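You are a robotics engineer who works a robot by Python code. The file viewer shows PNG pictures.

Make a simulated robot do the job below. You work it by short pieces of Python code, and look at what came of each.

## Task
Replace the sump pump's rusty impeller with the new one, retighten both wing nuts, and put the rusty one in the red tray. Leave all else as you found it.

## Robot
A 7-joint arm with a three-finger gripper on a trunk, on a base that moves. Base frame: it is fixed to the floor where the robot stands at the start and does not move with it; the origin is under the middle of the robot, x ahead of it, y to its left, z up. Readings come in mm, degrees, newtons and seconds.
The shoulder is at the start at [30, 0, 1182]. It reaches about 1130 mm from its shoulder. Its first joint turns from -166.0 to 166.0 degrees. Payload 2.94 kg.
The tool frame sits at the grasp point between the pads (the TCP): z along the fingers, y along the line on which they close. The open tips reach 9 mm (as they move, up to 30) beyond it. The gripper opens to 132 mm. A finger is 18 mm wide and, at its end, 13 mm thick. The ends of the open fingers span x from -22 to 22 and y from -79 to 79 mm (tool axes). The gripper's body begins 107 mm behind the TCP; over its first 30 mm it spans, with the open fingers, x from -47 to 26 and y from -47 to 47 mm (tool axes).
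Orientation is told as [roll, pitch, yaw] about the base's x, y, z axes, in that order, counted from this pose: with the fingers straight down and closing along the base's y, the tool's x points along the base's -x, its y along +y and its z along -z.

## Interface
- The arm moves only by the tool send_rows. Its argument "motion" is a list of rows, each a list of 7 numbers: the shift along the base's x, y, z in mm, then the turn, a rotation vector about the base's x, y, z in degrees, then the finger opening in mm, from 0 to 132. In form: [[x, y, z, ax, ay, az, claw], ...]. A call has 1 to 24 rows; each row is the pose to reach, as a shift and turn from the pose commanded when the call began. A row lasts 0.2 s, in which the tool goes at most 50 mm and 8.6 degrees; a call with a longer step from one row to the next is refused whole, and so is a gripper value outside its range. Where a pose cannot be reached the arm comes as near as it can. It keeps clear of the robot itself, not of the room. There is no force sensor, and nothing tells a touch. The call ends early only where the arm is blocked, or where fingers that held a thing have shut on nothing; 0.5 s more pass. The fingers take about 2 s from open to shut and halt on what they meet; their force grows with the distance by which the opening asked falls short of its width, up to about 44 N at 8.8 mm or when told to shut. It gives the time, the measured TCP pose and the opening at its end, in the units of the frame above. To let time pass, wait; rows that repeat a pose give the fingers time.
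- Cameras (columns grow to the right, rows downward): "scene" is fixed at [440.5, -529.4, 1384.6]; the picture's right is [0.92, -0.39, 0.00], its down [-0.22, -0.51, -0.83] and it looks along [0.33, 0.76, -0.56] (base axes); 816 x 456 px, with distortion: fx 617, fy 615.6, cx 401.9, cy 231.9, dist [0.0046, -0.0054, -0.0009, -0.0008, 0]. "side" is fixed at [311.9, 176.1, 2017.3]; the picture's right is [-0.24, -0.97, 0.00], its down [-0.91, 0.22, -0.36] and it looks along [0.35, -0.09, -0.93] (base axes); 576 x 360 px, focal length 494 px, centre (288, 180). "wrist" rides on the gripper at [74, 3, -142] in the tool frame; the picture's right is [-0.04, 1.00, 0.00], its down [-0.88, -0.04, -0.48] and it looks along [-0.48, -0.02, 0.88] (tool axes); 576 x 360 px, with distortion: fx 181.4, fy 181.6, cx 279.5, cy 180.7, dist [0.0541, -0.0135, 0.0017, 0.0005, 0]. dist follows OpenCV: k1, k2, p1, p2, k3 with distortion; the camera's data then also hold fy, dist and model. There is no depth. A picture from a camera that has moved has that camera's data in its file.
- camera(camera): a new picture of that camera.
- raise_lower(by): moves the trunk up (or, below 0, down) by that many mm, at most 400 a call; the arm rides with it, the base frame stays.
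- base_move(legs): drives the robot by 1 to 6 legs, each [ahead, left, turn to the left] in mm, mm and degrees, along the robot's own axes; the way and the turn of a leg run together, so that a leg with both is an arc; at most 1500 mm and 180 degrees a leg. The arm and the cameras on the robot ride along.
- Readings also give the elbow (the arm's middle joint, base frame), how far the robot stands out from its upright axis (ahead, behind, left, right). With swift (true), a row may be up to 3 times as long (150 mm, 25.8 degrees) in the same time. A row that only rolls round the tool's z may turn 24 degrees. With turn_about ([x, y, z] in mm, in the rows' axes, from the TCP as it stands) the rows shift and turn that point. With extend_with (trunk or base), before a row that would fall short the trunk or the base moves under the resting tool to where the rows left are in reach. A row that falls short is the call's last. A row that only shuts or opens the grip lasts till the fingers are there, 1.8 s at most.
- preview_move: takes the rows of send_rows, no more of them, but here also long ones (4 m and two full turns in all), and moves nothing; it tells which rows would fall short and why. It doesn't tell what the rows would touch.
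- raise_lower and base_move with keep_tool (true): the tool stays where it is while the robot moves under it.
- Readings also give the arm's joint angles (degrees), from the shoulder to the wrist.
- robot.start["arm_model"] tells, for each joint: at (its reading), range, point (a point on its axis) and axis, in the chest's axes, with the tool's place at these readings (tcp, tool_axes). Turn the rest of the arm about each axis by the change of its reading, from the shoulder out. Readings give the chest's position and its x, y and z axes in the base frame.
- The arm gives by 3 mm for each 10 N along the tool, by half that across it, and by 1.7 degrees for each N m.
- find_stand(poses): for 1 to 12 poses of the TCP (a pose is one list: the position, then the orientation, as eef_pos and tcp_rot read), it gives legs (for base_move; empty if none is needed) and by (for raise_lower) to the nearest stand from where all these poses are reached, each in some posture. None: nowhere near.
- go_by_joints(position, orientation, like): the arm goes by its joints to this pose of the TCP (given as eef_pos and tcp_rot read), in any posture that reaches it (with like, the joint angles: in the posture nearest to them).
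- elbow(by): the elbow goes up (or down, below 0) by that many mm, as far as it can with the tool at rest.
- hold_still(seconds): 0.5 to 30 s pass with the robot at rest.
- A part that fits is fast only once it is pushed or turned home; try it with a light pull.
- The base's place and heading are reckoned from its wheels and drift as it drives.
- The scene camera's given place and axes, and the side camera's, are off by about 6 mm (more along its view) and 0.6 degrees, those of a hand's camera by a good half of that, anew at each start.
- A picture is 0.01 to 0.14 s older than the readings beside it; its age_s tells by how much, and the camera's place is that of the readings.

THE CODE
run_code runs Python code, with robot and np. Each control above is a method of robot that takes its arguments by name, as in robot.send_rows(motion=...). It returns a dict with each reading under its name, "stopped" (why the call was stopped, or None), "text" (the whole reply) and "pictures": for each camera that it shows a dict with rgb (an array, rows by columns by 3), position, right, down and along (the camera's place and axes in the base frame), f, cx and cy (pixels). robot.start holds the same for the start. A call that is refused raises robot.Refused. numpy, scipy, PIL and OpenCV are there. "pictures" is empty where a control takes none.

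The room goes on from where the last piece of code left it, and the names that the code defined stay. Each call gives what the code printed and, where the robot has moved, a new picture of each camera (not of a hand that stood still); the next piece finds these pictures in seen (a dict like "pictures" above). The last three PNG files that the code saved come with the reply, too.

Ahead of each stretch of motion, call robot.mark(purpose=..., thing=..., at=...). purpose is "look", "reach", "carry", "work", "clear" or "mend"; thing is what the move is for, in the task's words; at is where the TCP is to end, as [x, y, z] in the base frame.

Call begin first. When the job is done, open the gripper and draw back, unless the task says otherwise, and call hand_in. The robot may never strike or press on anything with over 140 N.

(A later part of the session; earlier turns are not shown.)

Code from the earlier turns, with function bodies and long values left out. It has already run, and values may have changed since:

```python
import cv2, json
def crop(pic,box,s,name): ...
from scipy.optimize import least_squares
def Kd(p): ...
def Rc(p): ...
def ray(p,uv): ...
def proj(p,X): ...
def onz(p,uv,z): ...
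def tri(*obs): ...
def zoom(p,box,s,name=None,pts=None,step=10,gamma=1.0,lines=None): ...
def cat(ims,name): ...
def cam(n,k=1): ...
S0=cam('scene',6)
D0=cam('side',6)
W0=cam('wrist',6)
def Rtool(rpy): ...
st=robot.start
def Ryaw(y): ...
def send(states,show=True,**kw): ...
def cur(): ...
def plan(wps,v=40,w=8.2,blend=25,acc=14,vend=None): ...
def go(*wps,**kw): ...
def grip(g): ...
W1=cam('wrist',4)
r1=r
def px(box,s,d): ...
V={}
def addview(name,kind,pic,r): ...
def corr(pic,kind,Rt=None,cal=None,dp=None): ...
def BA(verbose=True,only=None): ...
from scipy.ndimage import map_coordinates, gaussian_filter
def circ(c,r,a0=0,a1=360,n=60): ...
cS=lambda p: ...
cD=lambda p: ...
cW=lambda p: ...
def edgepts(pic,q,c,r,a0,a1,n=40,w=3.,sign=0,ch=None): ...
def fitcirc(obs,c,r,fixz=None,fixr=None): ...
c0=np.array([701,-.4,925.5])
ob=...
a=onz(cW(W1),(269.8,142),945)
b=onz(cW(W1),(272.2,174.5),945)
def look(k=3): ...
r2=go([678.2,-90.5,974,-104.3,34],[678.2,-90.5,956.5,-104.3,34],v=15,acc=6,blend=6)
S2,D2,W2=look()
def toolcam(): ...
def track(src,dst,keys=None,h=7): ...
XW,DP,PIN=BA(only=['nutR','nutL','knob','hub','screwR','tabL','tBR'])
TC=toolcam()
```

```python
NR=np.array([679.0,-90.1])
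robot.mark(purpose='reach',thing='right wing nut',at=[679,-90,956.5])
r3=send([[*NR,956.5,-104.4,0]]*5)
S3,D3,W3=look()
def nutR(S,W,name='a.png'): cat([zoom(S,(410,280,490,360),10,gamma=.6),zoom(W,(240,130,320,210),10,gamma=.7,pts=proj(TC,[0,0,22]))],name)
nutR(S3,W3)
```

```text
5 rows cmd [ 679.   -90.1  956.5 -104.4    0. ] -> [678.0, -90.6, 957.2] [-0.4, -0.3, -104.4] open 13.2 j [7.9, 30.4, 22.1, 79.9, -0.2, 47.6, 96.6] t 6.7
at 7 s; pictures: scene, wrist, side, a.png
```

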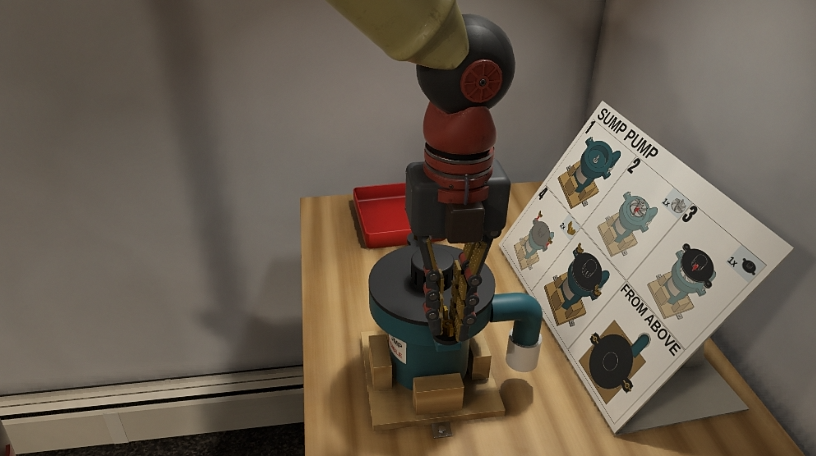

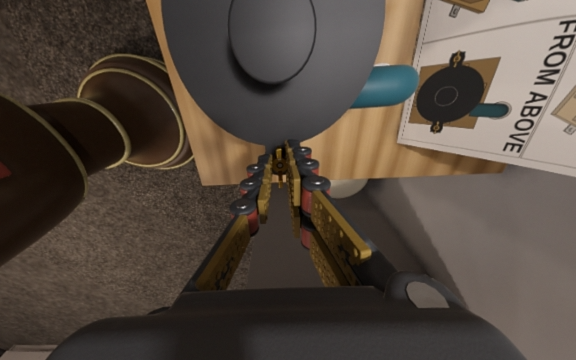

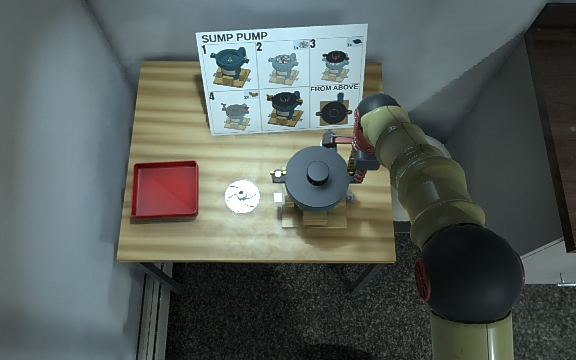

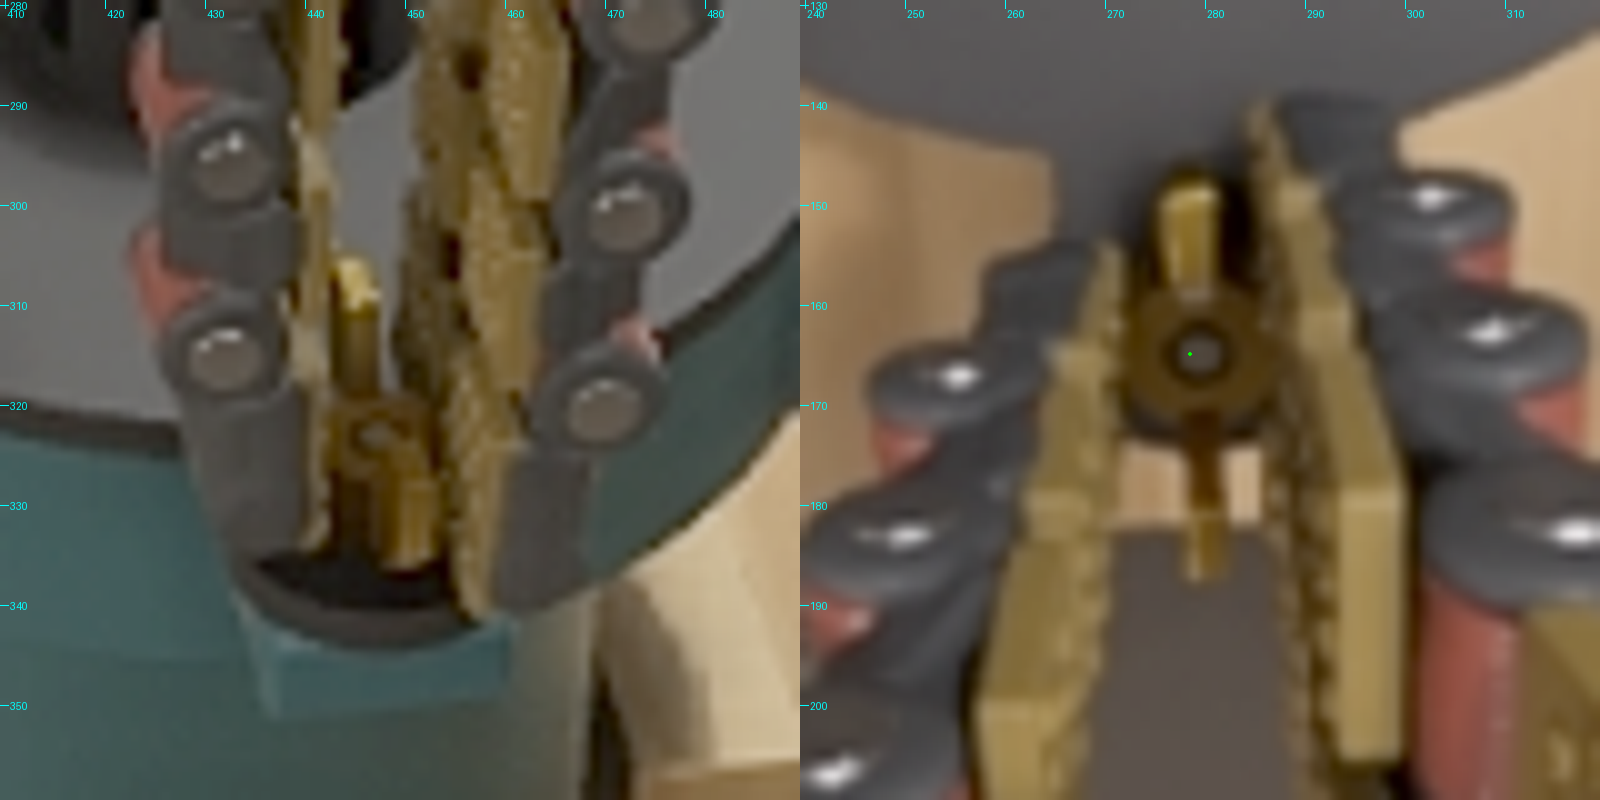

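```python
def turn(yaw,dz=0,w=22,acc=8,g=None,dec=None):
    s0=cur();A=abs(yaw-s0[3])
    def mk(w):
        n=1
        while True:
            d=np.array([min(w,acc*(i+1),(dec or acc)*(n-i)) for i in range(n)],float)
            if d.sum()>=A:break
            n+=1
        u=np.cumsum(d)/d.sum()
        return [[s0[0],s0[1],s0[2]+dz*t,s0[3]+(yaw-s0[3])*t,s0[4] if g is None else g] for t in u]
    try: return send(mk(w))
    except robot.Refused as e:
        print('refused',e); return send(mk(w),swift=True)
robot.mark(purpose='work',thing='right wing nut',at=[679,-90,958.5])
r4=turn(75.6,dz=2,w=18,acc=5)
S4,D4,W4=look();nutR(S4,W4)
```

```text
13 rows cmd [679.  -90.1 958.5  75.6   0. ] -> [678.8, -90.8, 958.3] [-0.3, -0.1, 75.9] open 13.2 j [8.0, 29.5, 23.2, 79.9, 0.0, 46.8, -83.8] t 9.7
at 10 s; pictures: scene, wrist, side, a.png
```

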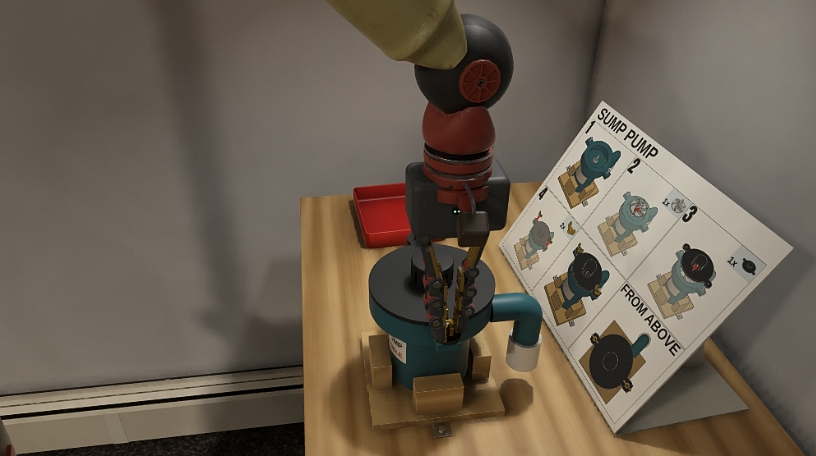

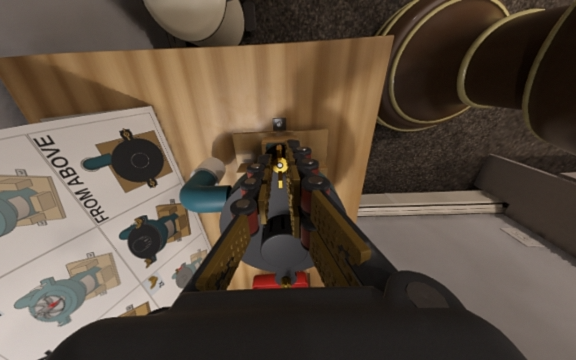

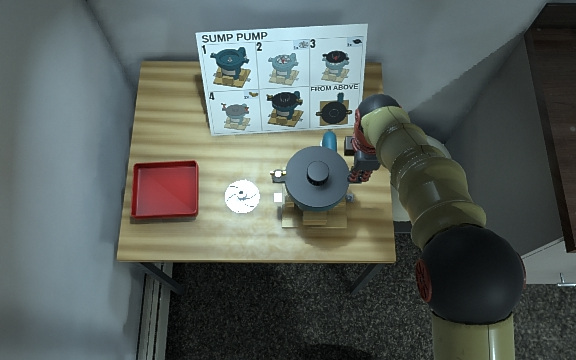

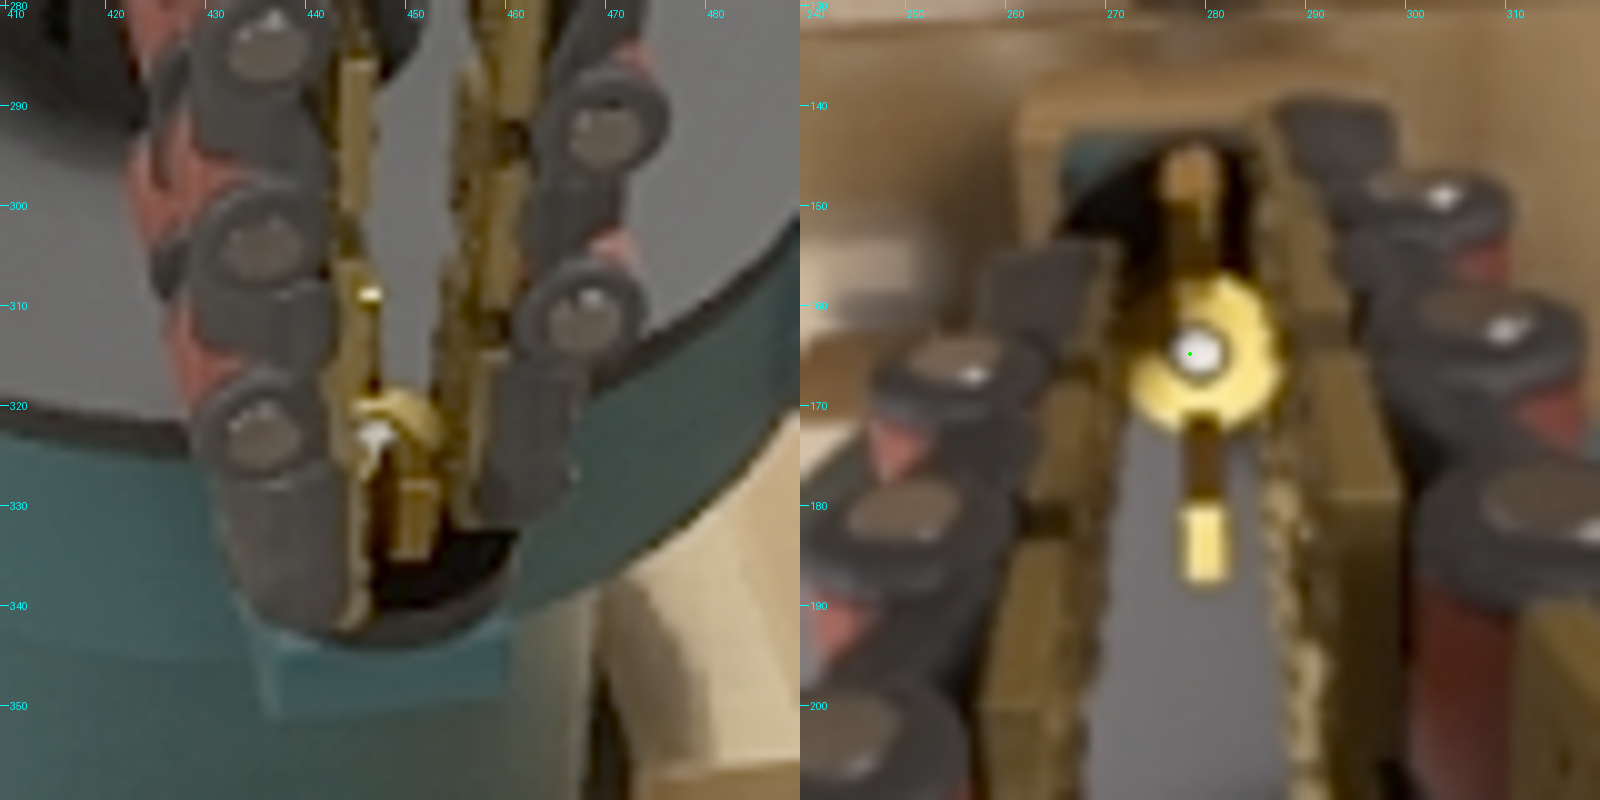

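```python
robot.mark(purpose='work',thing='right wing nut',at=[679,-90,960.5])
r5=turn(160,dz=2,w=20,acc=8)
S5,D5,W5=look();nutR(S5,W5)
```

```text
6 rows cmd [679.  -90.1 960.5 160.    0. ] -> [676.5, -89.9, 957.8] [-0.1, -0.2, 160.0] open 13.2 j [8.1, 29.5, 23.5, 79.4, 0.4, 47.4, -168.4] t 11.2
at 11 s; pictures: scene, wrist, side, a.png
```

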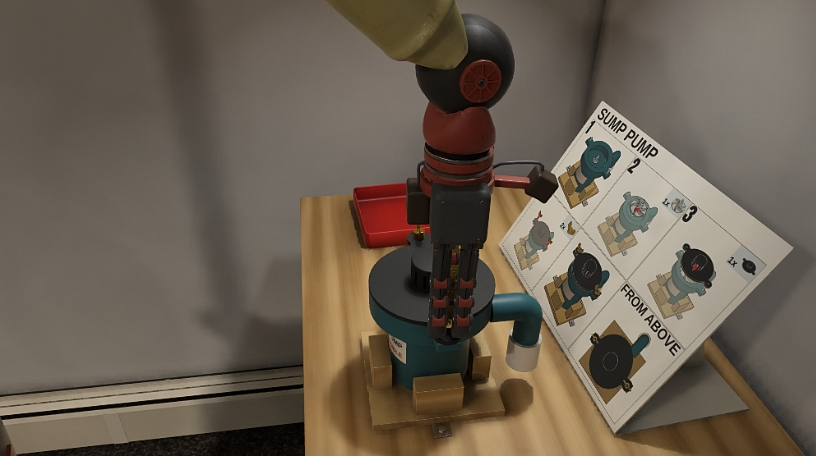

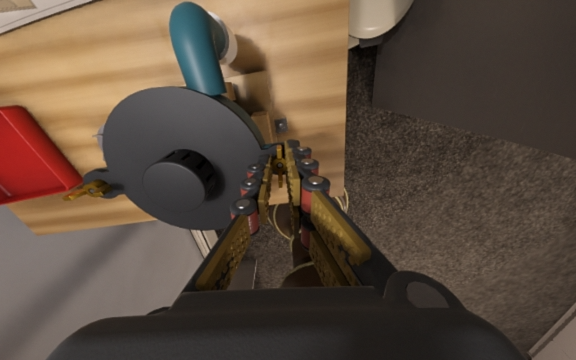

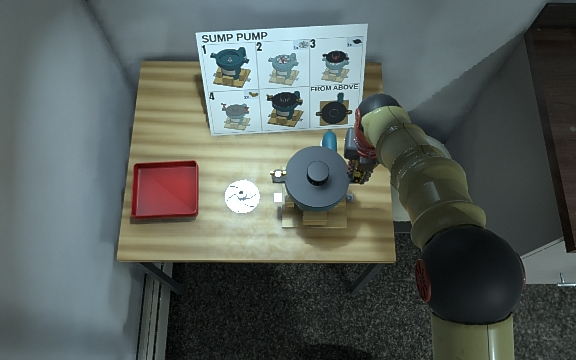

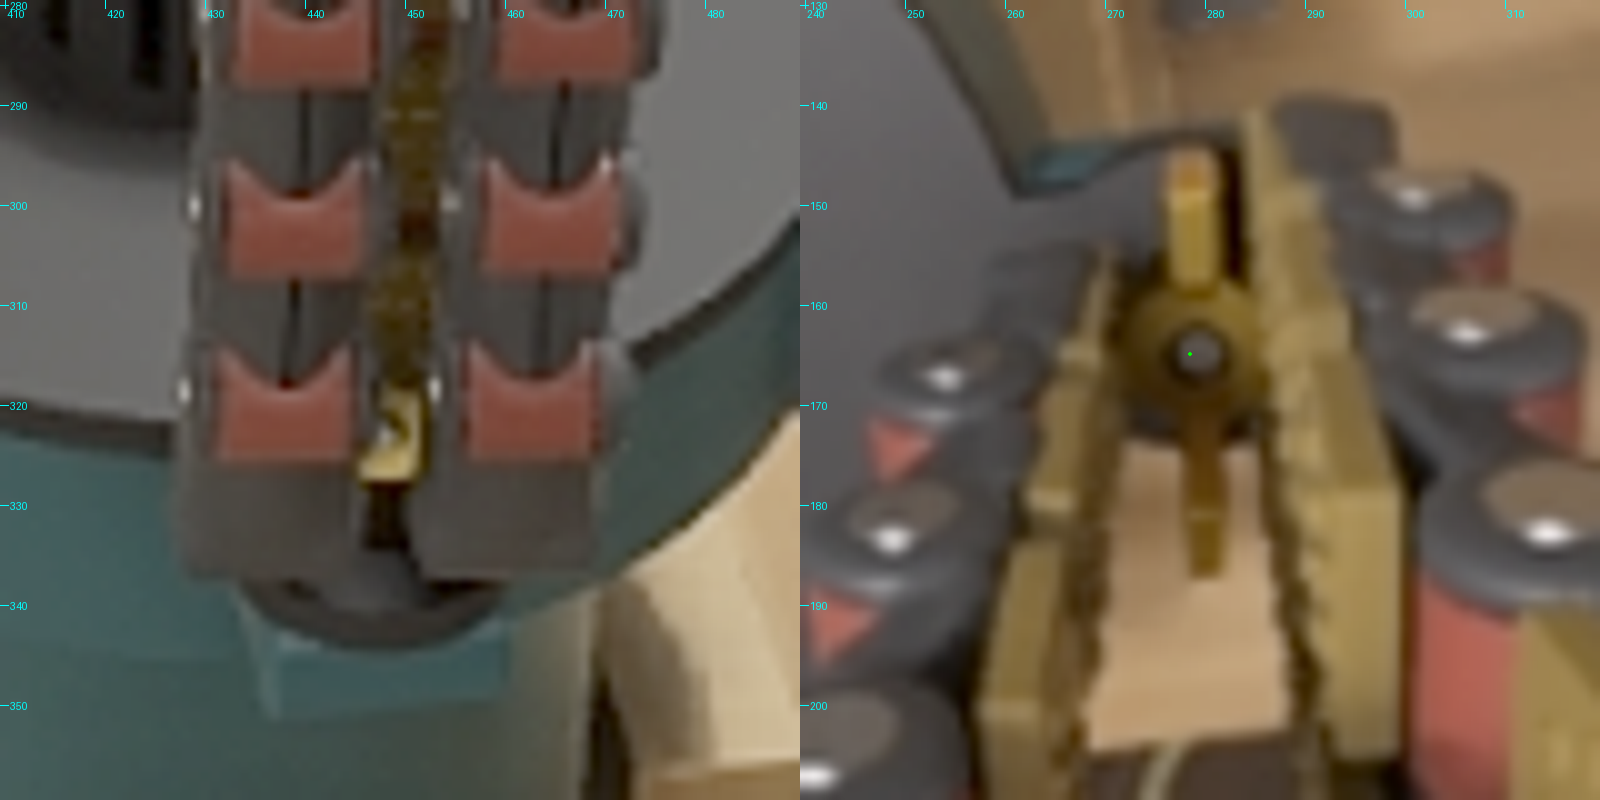

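```python
def prof(A,w=23,acc=9,dec=None):
    n=1
    while True:
        d=np.array([min(w,acc*(i+1),(dec or acc)*(n-i)) for i in range(n)],float)
        if d.sum()>=A:break
        n+=1
    return np.cumsum(d)/d.sum()
def stroke(zg,zend,back=-180,fwd=180,op=50,xy=None,w=23,dec=None,g=0):
    s=cur();xy=s[:2] if xy is None else np.array(xy);S=[[*s[:4],op]]
    u=prof(abs(back))
    for i,t in enumerate(u):
        gg=op if i<len(u)-2 else (38 if i==len(u)-2 else 26)
        S.append([*(s[:2]+(xy-s[:2])*t),s[2]+(zg-s[2])*t,s[3]+back*t,gg])
    S.append([*xy,zg,s[3]+back,g])
    if fwd:
        for t in prof(abs(fwd),w=w,dec=dec): S.append([*xy,zg+(zend-zg)*t,s[3]+back+fwd*t,g])
    if len(S)>24:
        k=len(u)+2;send(S[:k]);return send(S[k:])
    return send(S)
robot.mark(purpose='work',thing='right wing nut',at=[679,-90,961.5])
r6=stroke(956.8,961.5)
S6,D6,W6=look();nutR(S6,W6)
```

```text
22 rows cmd [679.  -90.1 961.5 160.    0. ] -> [677.1, -88.1, 957.9] [0.1, -0.6, 160.1] open 13.2 j [8.0, 29.0, 24.6, 78.4, 0.2, 48.1, -168.2] t 18.0
at 18 s; pictures: scene, wrist, side, a.png
```

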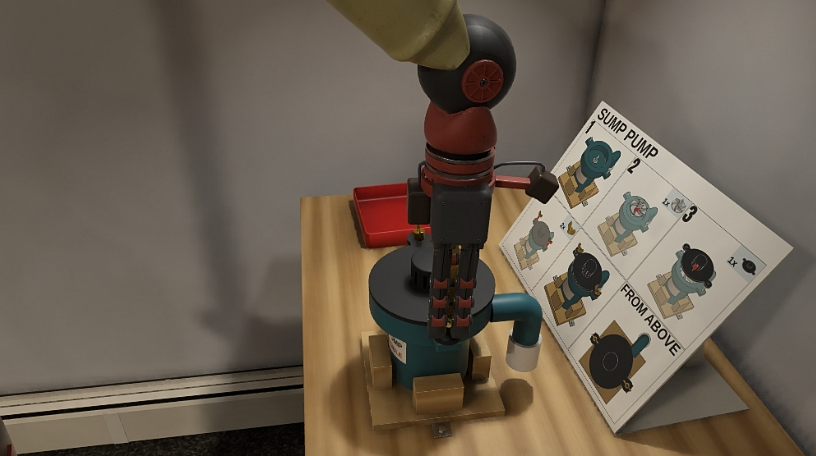

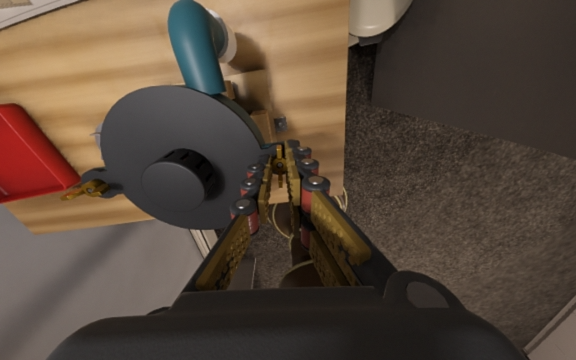

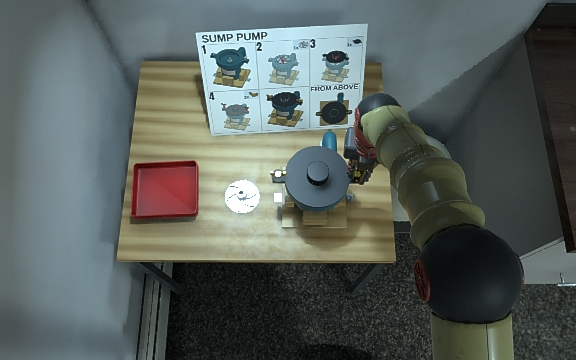

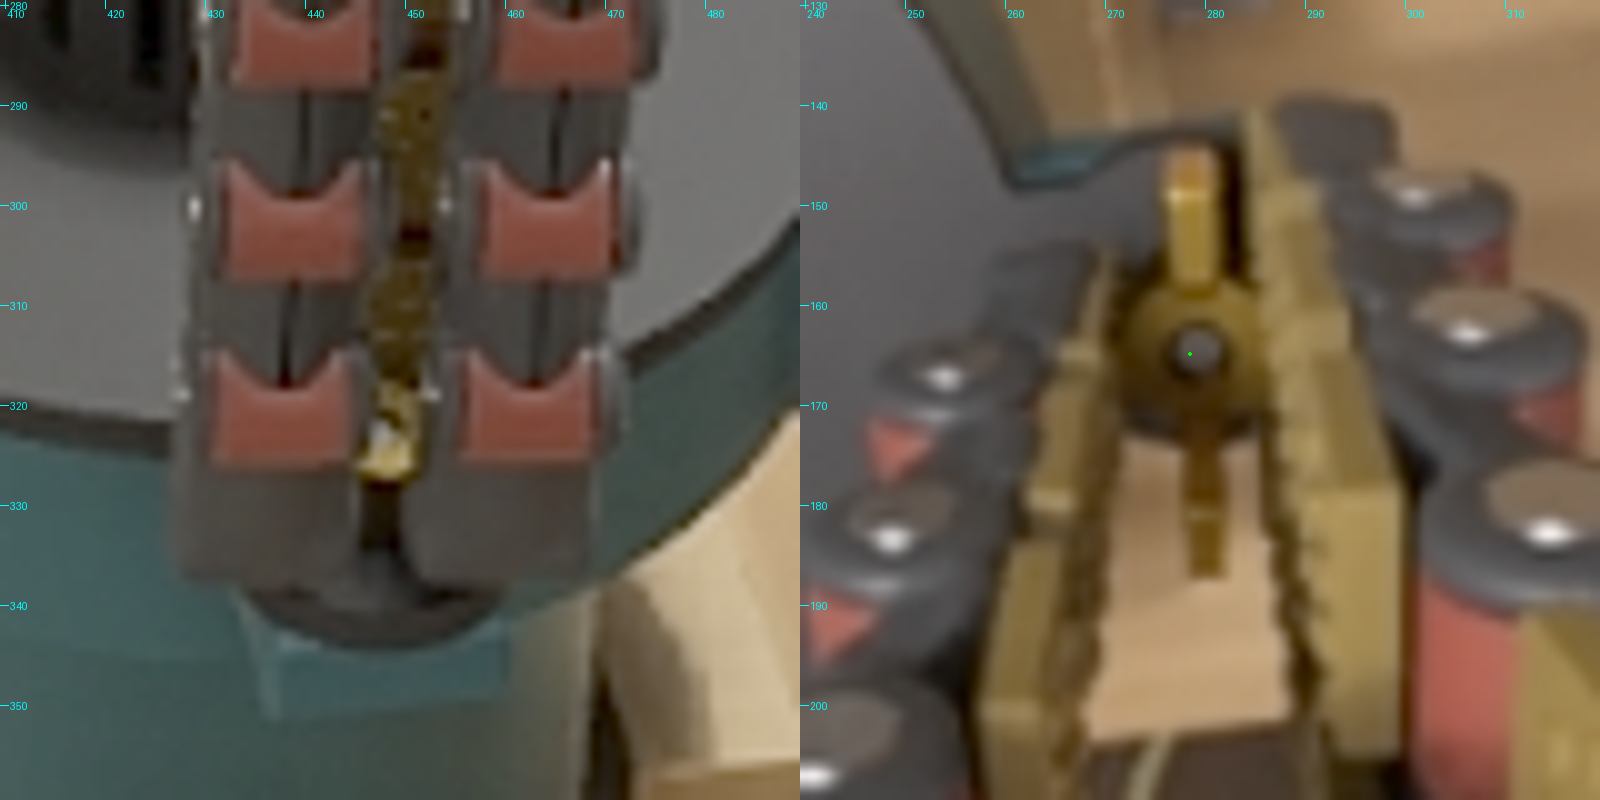

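```python
def shift(A,B,box):
    a=cv2.cvtColor(A['rgb'],cv2.COLOR_RGB2GRAY).astype(float);b=cv2.cvtColor(B['rgb'],cv2.COLOR_RGB2GRAY).astype(float)
    a=gaussian_filter(a,.7)-gaussian_filter(a,3);b=gaussian_filter(b,.7)-gaussian_filter(b,3)
    yy,xx=np.mgrid[box[1]:box[3],box[0]:box[2]];T=a[yy,xx].ravel();T=(T-T.mean())/T.std()
    def f(d):
        I=map_coordinates(b,[yy.ravel()+d[1],xx.ravel()+d[0]],order=1);return (I-I.mean())/I.std()-T
    d0=min([(i+.01,j+.01) for i in range(-5,6) for j in range(-5,6)],key=lambda d:(f(d)**2).sum())
    s=least_squares(f,d0);return s.x.round(2),round(1-s.cost/len(T),2)
for S in (S3,S4,S5,S6): print(shift(S0,S,(365,250,405,365)),shift(S0,S,(505,288,548,374)),shift(S0,S,(432,341,465,355)))
print(shift(S5,S6,(425,285,475,337)))
```

```text
(array([ 0.  , -0.01]), np.float64(1.0)) (array([-0.  ,  0.04]), np.float64(0.99)) (array([-0.29, -0.06]), np.float64(0.8))
(array([ 0.  , -0.01]), np.float64(1.0)) (array([ 0.  , -0.01]), np.float64(1.0)) (array([0.03, 0.23]), np.float64(0.76))
(array([ 0.  , -0.01]), np.float64(1.0)) (array([ 0.  , -0.01]), np.float64(1.0)) (array([0.09, 0.1 ]), np.float64(0.86))
(array([ 0.  , -0.01]), np.float64(1.0)) (array([ 0.  , -0.01]), np.float64(1.0)) (array([0.07, 0.11]), np.float64(0.86))
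(array([-0.27,  0.07]), np.float64(0.94))
at 18 s; pictures: none, as the robot has not moved
```

```python
NR=np.array([678.5,-90.1])
robot.mark(purpose='work',thing='right wing nut',at=[678.5,-90,962])
r7=stroke(957.0,962,xy=NR)
S7,D7,W7=look();nutR(S7,W7);print(shift(S5,S7,(425,285,475,337)))
```

```text
22 rows cmd [678.5 -90.1 962.  160.    0. ] -> [677.7, -89.9, 957.2] [0.0, 0.1, 160.1] open 13.2 j [8.0, 28.8, 24.1, 79.4, 0.1, 47.1, -168.2] t 24.8  
(array([ 0.71, -0.53]), np.float64(0.95))
at 25 s; pictures: scene, wrist, side, a.png
```

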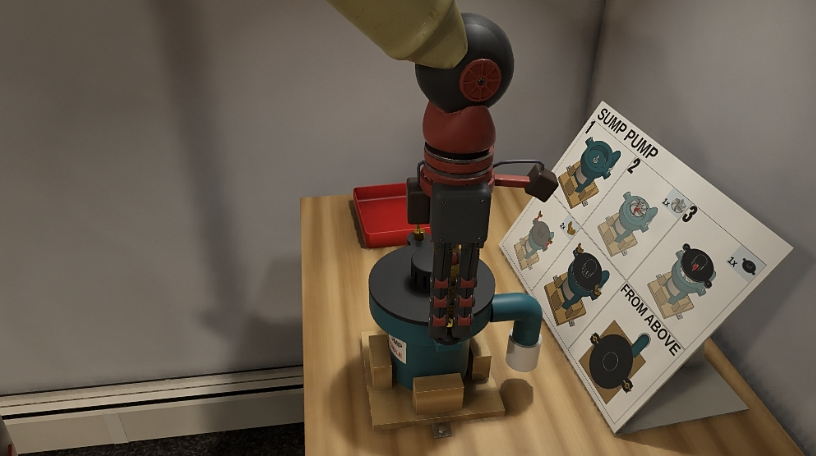

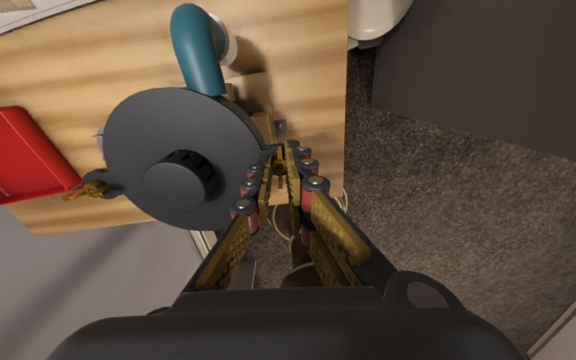

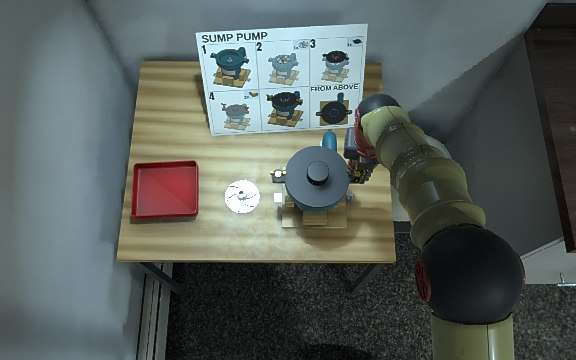

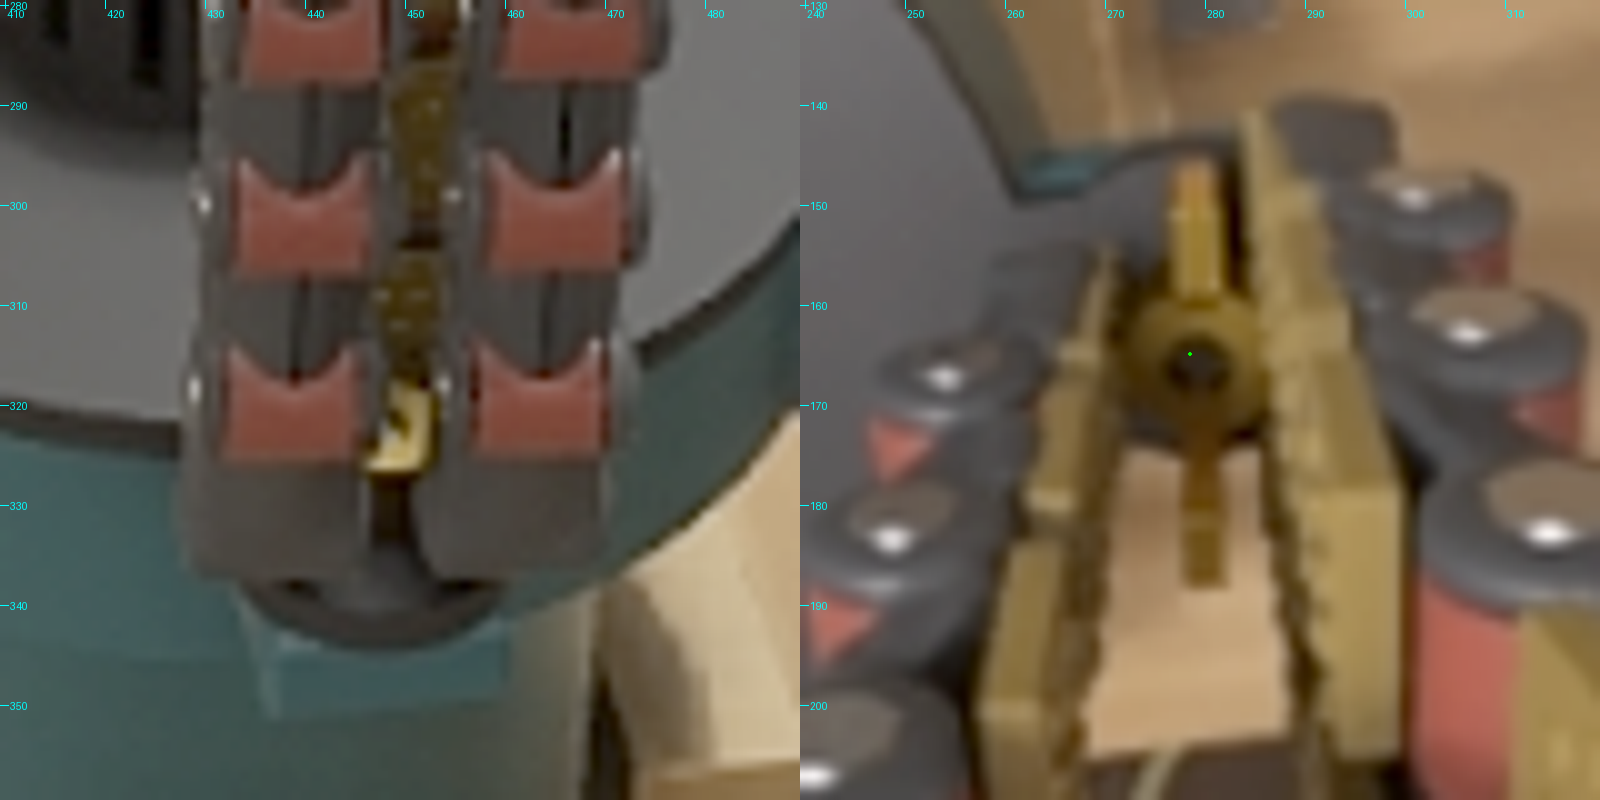

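```python
robot.mark(purpose='work',thing='right wing nut',at=[678.5,-90,962.5])
r8=stroke(957.6,962.5,xy=NR)
S8,D8,W8=look();nutR(S8,W8);print(shift(S5,S8,(425,285,475,337)))
```

```text
22 rows cmd [678.5 -90.1 962.5 160.    0. ] -> [677.6, -89.8, 957.6] [0.1, 0.0, 160.0] open 13.2 j [8.0, 28.4, 25.2, 78.4, 0.0, 47.5, -168.0] t 31.6  
(array([ 0.4 , -0.74]), np.float64(0.94))
at 32 s; pictures: scene, wrist, side, a.png
```

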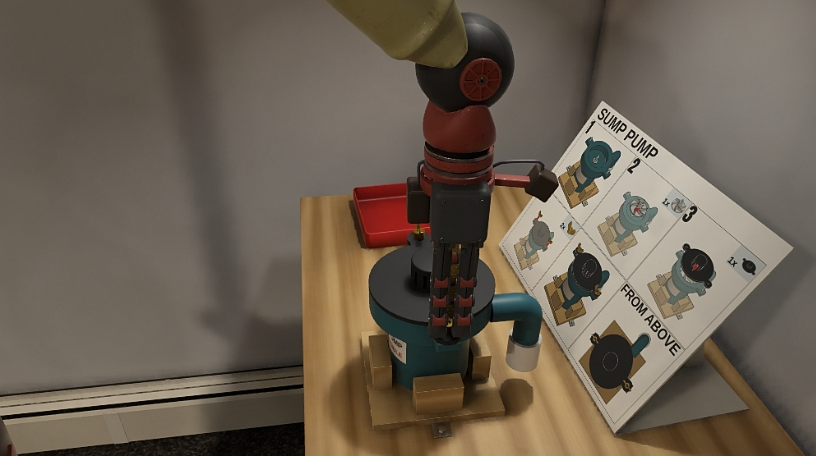

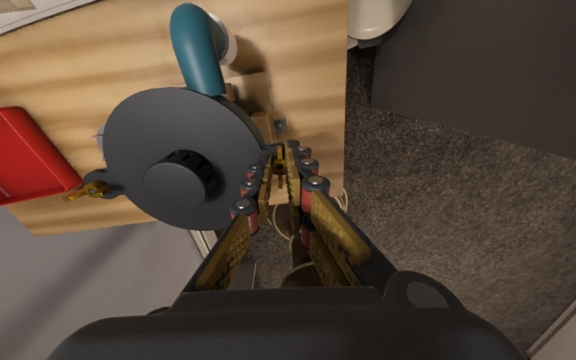

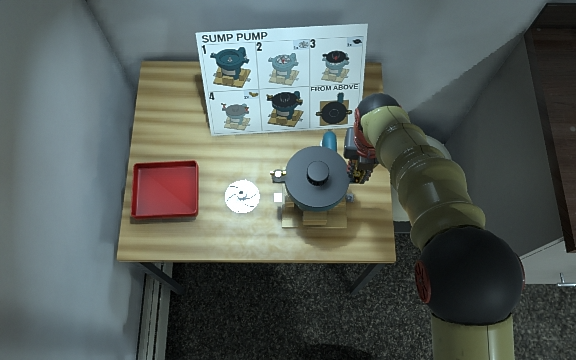

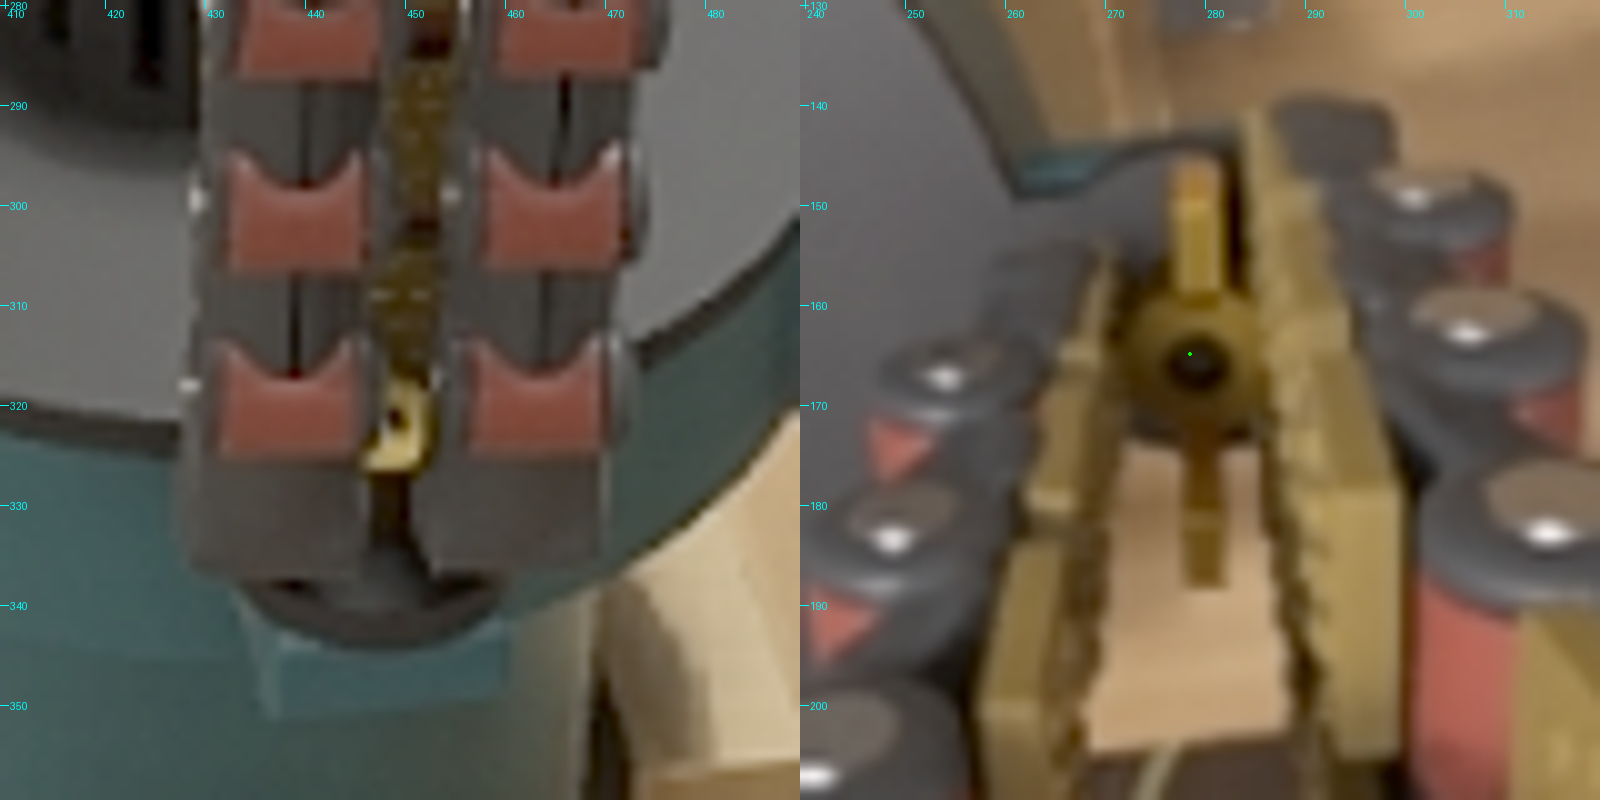

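```python
zg=957.6;tot=805;Sp=S8;HIST=[S5,S6,S7,S8]
for i in range(2):
    zg+=.5;tot+=180
    robot.mark(purpose='work',thing='right wing nut',at=[678.5,-90,zg+4.5])
    r=stroke(zg,zg+4.5,xy=NR)
    S9,D9,W9=look();d,q=shift(Sp,S9,(425,285,475,337));print(tot,d,q);Sp=S9;HIST.append(S9)
    if r['stopped'] or d[1]<-1.1 or r['eef_pos'][2]>zg+2.5 or abs(r['opening']-13.2)>1: break
nutR(S9,W9)
cat([zoom(S,(438,310,458,346),14,gamma=.6,step=5) for S in [S2]+HIST],'b.png')
```

```text
22 rows cmd [678.5 -90.1 962.6 160.    0. ] -> [677.7, -89.9, 957.6] [-0.1, 0.0, 160.2] open 13.2 j [8.0, 28.8, 24.2, 79.2, 0.2, 47.4, -168.3] t 38.4  
985 [ 0.32 -0.11] 0.96
22 rows cmd [678.5 -90.1 963.1 160.    0. ] -> [678.4, -89.6, 958.7] [-0.1, 0.1, 160.2] open 13.2 j [8.0, 28.8, 23.8, 79.7, 0.3, 47.2, -168.4] t 45.1  
1165 [-0.43 -0.26] 0.95
at 45 s; pictures: scene, wrist, side, a.png, b.png
```

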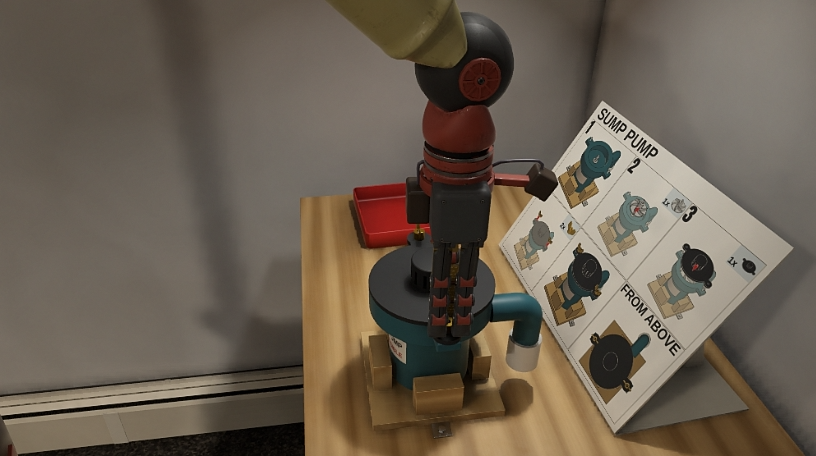

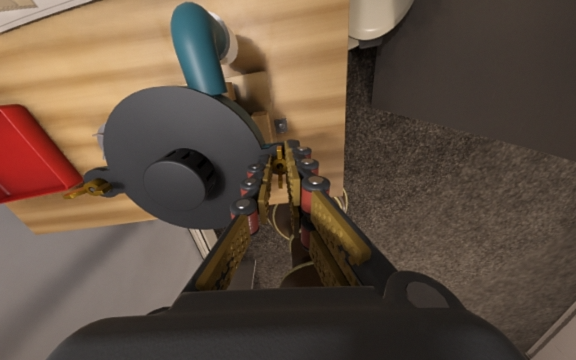

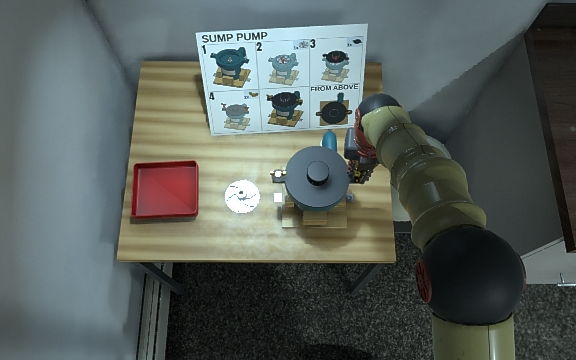

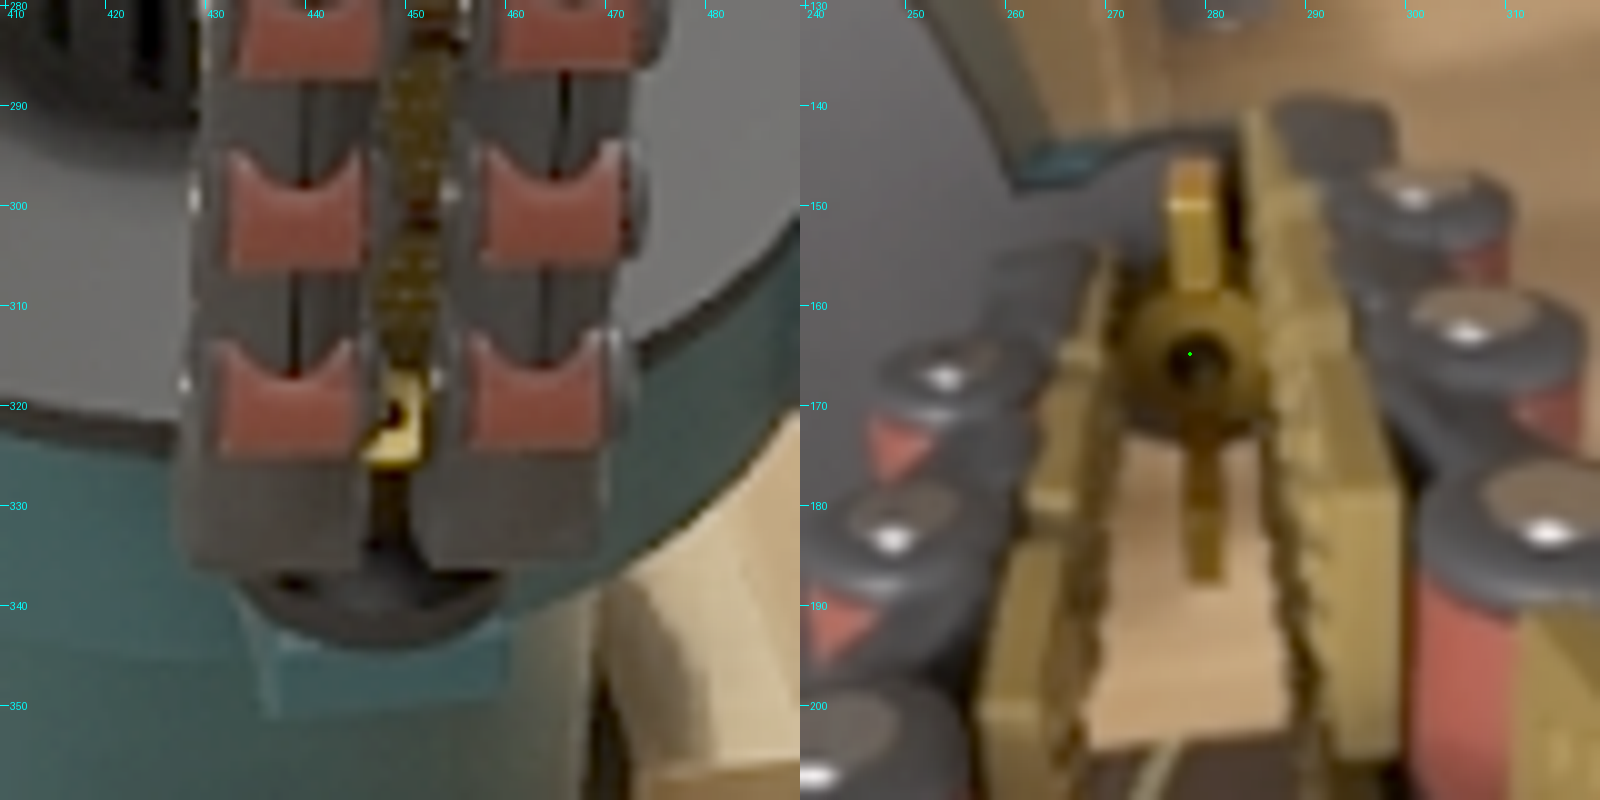

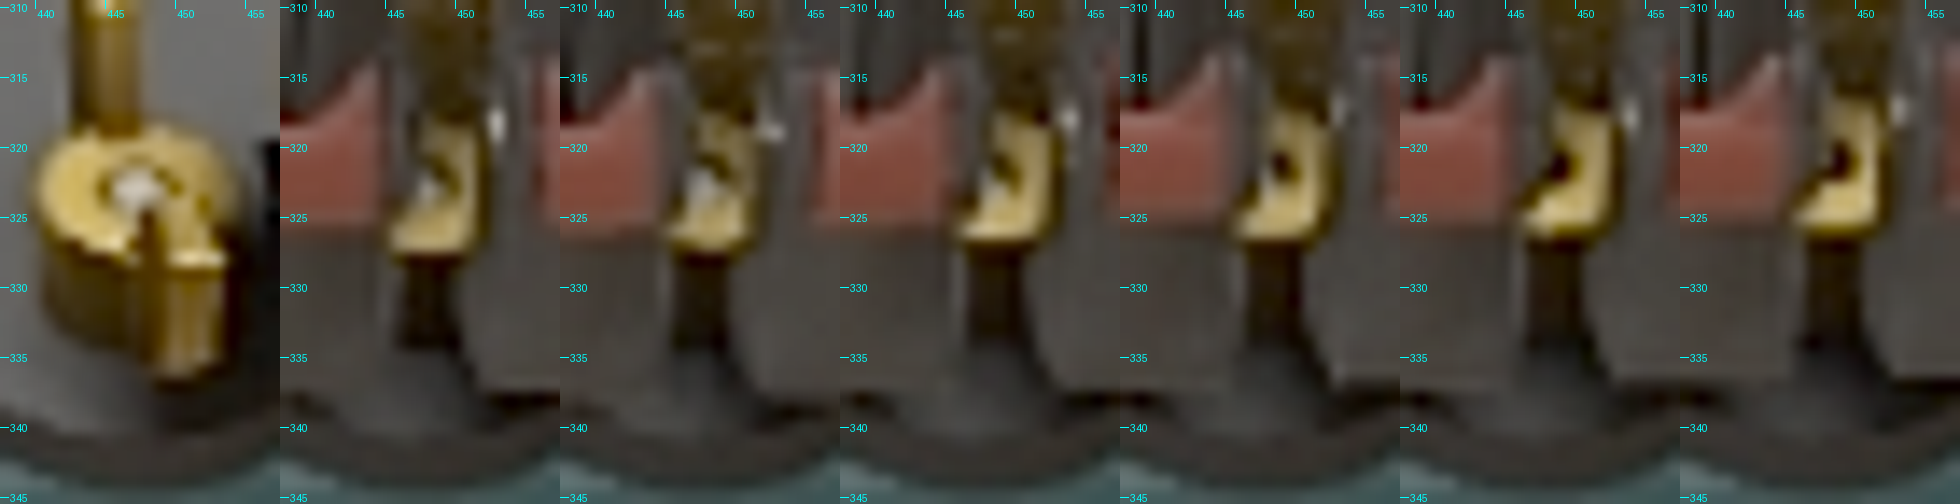

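```python
for i in range(4):
    zg+=.4;tot+=180
    robot.mark(purpose='work',thing='right wing nut',at=[678.5,-90,zg+4.5])
    r=stroke(zg,zg+4.5,xy=NR)
    S9,D9,W9=look();d,q=shift(Sp,S9,(425,285,475,337));print(tot,d,q);Sp=S9;HIST.append(S9)
    if r['stopped'] or d[1]<-1.1 or r['eef_pos'][2]>zg+2.5 or abs(r['opening']-13.2)>1: break
nutR(S9,W9)
cat([zoom(S,(438,310,458,346),14,gamma=.6,step=5) for S in [S2]+HIST[-5:]],'b.png')
```

```text
22 rows cmd [678.5 -90.1 963.5 160.    0. ] -> [677.5, -89.0, 960.1] [0.1, 0.1, 160.3] open 13.2 j [8.0, 28.3, 24.9, 78.8, 0.0, 47.5, -168.2] t 51.9  
1345 [ 0.61 -0.59] 0.95
22 rows cmd [678.5 -90.1 963.9 160.    0. ] -> [676.6, -89.9, 963.4] [0.0, -0.2, 160.0] open 13.2 j [8.0, 29.1, 23.7, 78.8, 0.1, 48.3, -168.1] t 58.5  
1525 [-0.62 -2.78] 0.89
at 59 s; pictures: scene, wrist, side, a.png, b.png
```

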